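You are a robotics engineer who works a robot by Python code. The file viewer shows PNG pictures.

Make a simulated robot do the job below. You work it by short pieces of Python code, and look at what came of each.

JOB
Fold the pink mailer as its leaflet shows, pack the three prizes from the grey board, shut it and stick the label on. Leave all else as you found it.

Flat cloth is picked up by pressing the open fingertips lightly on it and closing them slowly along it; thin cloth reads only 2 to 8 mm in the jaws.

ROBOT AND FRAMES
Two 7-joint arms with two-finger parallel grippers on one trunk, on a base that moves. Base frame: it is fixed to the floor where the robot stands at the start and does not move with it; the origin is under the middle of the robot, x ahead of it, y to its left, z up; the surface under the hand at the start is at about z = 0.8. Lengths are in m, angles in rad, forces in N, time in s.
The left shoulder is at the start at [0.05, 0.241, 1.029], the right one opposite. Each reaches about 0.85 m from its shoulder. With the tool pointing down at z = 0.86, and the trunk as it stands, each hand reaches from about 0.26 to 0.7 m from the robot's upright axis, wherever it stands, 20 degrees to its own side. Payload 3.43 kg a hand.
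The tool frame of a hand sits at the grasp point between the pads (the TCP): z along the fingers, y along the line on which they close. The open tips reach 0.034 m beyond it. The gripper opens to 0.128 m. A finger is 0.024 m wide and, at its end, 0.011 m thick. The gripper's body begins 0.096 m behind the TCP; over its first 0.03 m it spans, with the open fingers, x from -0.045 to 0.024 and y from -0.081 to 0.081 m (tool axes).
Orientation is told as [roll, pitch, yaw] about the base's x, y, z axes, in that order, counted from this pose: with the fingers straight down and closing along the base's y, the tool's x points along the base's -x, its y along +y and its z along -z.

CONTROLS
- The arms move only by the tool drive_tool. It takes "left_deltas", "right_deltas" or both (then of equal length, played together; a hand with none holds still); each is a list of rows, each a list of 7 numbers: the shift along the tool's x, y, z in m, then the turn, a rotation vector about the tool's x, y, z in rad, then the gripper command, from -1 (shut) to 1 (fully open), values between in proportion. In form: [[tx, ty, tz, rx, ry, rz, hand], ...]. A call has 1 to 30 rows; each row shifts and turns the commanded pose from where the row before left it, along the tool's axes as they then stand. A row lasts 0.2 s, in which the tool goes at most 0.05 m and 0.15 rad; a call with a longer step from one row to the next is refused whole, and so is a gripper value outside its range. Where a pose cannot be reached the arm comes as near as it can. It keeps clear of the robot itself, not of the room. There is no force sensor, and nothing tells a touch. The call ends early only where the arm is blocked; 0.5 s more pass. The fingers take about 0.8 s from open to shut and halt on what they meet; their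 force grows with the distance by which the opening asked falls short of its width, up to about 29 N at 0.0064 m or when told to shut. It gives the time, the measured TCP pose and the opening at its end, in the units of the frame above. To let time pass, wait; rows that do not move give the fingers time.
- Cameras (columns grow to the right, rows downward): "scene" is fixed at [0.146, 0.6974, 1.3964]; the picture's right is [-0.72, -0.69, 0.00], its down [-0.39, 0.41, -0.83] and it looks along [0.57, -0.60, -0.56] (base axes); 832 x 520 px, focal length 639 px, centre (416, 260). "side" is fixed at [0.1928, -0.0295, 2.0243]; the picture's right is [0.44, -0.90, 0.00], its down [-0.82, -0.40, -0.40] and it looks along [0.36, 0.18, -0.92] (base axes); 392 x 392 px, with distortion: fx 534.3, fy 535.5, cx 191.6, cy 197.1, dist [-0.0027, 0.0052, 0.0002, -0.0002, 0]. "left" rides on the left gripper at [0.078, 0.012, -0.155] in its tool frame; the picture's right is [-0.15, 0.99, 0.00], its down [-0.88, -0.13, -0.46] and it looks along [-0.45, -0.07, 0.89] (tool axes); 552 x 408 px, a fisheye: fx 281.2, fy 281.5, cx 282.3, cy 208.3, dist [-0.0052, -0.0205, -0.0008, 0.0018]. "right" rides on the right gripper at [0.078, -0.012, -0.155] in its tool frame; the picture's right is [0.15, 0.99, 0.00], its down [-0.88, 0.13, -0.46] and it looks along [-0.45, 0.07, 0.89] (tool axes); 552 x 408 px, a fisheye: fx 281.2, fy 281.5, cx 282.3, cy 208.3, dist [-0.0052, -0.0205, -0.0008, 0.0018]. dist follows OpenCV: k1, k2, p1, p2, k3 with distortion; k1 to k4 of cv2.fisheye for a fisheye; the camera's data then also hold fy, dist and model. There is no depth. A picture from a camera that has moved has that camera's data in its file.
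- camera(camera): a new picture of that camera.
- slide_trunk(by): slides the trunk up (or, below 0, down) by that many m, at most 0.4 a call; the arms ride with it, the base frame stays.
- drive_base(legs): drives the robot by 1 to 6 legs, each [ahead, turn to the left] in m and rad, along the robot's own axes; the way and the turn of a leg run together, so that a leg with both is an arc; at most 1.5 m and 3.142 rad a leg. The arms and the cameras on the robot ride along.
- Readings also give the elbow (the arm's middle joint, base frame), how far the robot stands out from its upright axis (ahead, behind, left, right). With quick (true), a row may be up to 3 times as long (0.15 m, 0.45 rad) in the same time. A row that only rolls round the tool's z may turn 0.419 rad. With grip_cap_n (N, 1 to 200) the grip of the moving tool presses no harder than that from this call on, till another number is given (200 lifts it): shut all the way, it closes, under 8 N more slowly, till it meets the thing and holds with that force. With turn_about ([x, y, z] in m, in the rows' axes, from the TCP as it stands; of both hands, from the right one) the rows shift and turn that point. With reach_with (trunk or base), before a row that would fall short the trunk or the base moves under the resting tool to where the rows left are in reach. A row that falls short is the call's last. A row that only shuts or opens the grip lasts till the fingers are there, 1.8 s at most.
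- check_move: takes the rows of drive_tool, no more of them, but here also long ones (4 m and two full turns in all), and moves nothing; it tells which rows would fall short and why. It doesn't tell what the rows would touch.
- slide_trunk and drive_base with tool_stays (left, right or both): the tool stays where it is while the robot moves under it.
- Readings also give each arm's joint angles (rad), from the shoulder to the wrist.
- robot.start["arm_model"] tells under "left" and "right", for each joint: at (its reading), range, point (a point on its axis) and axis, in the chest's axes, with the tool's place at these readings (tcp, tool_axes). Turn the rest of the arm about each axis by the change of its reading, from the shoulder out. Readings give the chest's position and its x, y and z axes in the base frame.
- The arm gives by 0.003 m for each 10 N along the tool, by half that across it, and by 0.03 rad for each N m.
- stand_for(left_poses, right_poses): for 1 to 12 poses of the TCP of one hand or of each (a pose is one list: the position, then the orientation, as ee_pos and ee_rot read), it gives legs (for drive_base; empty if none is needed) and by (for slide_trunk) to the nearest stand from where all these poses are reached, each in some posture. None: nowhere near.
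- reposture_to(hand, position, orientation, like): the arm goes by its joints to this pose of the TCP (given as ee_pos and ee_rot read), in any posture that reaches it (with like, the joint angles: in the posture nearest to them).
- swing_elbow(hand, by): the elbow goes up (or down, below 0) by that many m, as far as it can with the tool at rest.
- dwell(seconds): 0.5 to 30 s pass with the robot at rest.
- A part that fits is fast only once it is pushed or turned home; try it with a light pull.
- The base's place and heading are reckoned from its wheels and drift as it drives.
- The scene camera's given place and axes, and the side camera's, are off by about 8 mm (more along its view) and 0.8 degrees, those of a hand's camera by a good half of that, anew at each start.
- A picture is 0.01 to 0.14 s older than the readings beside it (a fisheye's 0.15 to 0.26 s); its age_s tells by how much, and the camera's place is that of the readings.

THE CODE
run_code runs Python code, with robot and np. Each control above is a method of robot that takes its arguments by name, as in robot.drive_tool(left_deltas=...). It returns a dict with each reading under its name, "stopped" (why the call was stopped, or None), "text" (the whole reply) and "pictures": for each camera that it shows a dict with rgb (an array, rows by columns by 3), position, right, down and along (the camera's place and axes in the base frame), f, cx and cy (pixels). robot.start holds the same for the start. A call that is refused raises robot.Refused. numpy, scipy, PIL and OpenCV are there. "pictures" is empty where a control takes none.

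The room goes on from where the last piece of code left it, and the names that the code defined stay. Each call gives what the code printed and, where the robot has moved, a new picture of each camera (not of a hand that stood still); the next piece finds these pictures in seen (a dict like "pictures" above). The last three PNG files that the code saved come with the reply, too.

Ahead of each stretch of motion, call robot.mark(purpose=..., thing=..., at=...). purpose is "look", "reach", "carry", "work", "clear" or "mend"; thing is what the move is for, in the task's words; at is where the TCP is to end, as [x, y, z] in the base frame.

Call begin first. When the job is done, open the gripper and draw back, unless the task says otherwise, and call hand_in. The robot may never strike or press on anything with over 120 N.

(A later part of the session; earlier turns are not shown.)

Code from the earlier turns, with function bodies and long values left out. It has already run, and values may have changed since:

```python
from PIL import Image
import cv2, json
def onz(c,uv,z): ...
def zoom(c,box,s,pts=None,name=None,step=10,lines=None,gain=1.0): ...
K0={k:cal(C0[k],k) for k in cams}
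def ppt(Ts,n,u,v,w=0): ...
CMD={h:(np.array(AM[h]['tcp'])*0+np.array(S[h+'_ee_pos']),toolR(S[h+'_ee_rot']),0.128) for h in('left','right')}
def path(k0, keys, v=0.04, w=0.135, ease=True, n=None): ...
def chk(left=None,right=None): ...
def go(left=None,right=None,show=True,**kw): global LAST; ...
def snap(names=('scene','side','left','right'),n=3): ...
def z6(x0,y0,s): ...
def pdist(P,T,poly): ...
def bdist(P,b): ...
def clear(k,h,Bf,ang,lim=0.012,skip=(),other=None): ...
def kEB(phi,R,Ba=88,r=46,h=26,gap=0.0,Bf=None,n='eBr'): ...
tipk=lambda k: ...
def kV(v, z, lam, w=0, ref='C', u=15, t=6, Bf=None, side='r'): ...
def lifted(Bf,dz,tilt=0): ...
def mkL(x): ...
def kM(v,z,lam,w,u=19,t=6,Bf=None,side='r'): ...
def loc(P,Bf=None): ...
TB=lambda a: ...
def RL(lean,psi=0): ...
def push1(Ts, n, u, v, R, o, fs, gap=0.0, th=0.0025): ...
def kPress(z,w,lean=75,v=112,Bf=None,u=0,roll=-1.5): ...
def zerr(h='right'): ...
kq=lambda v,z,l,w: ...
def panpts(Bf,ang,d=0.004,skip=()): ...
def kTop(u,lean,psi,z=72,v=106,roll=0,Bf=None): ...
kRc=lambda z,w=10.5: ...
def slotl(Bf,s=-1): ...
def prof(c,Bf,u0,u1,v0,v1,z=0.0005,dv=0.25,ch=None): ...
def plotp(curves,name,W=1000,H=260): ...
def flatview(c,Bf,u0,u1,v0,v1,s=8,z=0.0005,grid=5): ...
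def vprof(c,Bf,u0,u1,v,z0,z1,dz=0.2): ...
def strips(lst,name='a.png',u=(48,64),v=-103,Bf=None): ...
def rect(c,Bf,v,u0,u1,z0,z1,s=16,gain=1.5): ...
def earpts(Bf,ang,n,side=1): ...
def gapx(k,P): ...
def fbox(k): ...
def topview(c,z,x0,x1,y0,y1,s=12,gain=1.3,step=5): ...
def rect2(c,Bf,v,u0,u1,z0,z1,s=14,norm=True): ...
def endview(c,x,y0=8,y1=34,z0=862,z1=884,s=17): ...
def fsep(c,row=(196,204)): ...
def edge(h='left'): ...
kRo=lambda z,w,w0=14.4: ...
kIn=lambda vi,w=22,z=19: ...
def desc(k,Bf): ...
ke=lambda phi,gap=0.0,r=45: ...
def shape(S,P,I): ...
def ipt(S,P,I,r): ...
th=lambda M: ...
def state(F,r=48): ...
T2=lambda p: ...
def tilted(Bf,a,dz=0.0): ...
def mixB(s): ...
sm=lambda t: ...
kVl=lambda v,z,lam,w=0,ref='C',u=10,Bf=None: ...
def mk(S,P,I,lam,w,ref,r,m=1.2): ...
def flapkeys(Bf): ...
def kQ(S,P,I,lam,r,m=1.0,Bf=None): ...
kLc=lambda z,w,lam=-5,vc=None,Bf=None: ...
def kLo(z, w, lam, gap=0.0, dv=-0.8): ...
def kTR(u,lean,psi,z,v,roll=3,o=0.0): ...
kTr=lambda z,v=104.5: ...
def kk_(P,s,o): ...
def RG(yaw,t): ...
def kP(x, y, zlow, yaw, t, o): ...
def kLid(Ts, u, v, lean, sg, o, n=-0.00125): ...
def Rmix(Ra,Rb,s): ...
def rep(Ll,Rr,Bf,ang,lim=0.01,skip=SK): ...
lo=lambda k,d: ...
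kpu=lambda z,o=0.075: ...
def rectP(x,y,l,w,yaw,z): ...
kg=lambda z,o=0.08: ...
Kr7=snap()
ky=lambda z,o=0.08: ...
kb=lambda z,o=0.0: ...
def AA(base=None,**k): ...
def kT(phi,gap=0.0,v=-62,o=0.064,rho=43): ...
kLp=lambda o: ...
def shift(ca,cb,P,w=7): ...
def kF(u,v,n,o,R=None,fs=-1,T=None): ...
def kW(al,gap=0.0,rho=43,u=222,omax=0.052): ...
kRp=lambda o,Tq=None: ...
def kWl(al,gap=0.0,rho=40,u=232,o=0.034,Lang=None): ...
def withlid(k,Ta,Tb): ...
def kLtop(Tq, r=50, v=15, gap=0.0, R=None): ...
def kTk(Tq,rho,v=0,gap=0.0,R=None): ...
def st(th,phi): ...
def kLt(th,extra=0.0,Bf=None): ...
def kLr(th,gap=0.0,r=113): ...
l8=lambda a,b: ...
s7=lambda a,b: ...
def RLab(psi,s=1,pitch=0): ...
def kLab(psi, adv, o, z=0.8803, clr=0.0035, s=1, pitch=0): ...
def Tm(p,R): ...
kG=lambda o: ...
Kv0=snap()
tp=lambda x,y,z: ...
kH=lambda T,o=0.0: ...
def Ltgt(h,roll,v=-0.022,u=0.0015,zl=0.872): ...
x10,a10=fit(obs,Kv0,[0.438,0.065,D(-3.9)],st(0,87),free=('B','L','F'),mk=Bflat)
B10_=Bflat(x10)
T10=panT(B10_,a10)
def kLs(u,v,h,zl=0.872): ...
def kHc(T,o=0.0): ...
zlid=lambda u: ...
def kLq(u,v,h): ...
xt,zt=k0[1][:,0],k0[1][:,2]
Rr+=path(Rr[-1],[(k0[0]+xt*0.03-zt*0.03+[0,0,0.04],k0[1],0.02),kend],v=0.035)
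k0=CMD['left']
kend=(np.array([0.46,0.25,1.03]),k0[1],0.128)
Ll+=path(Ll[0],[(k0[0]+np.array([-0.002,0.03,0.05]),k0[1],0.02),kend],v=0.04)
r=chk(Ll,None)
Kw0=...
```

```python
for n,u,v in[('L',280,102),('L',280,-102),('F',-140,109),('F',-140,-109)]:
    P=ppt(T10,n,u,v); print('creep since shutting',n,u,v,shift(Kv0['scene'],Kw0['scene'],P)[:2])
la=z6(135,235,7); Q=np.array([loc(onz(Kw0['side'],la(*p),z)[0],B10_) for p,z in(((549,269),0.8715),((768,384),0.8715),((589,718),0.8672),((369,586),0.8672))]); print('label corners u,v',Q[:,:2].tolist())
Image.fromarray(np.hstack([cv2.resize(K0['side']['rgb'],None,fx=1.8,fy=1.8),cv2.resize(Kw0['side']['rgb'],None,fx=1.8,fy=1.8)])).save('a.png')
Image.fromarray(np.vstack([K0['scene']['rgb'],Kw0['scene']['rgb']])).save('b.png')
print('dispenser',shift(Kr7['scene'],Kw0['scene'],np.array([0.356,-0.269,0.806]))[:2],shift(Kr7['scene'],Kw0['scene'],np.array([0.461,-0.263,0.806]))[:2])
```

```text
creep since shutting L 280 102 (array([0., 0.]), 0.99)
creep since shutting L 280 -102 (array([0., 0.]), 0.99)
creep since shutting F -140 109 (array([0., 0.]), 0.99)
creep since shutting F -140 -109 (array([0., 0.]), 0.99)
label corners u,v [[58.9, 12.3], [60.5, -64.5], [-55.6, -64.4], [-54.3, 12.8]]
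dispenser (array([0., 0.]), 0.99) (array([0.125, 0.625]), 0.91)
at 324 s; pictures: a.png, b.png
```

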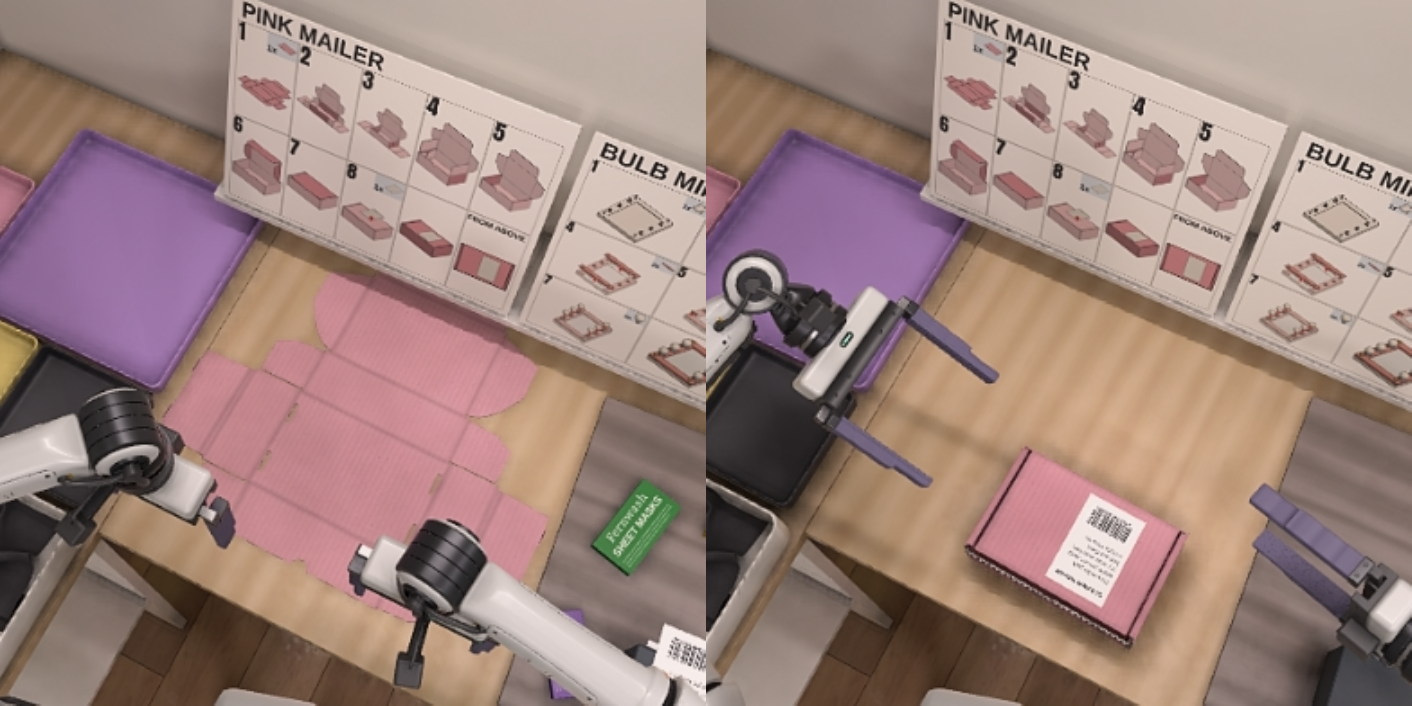

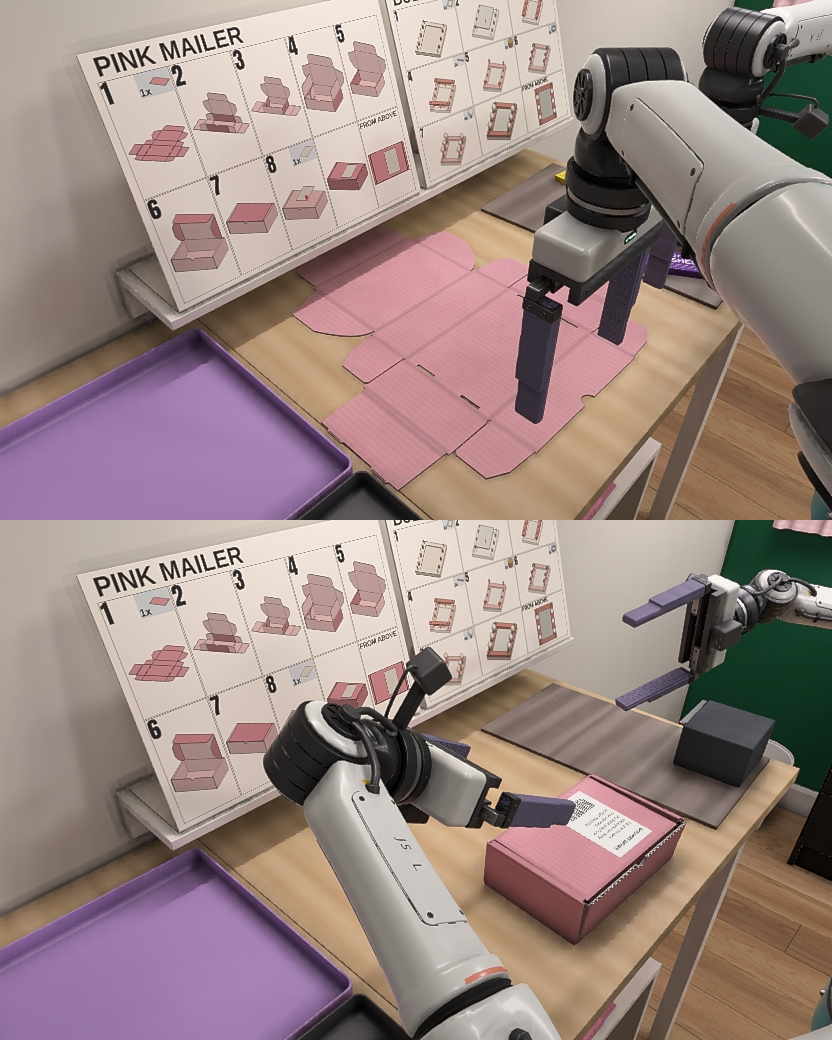

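Request:
hand_in()

```text
Handed in.
```

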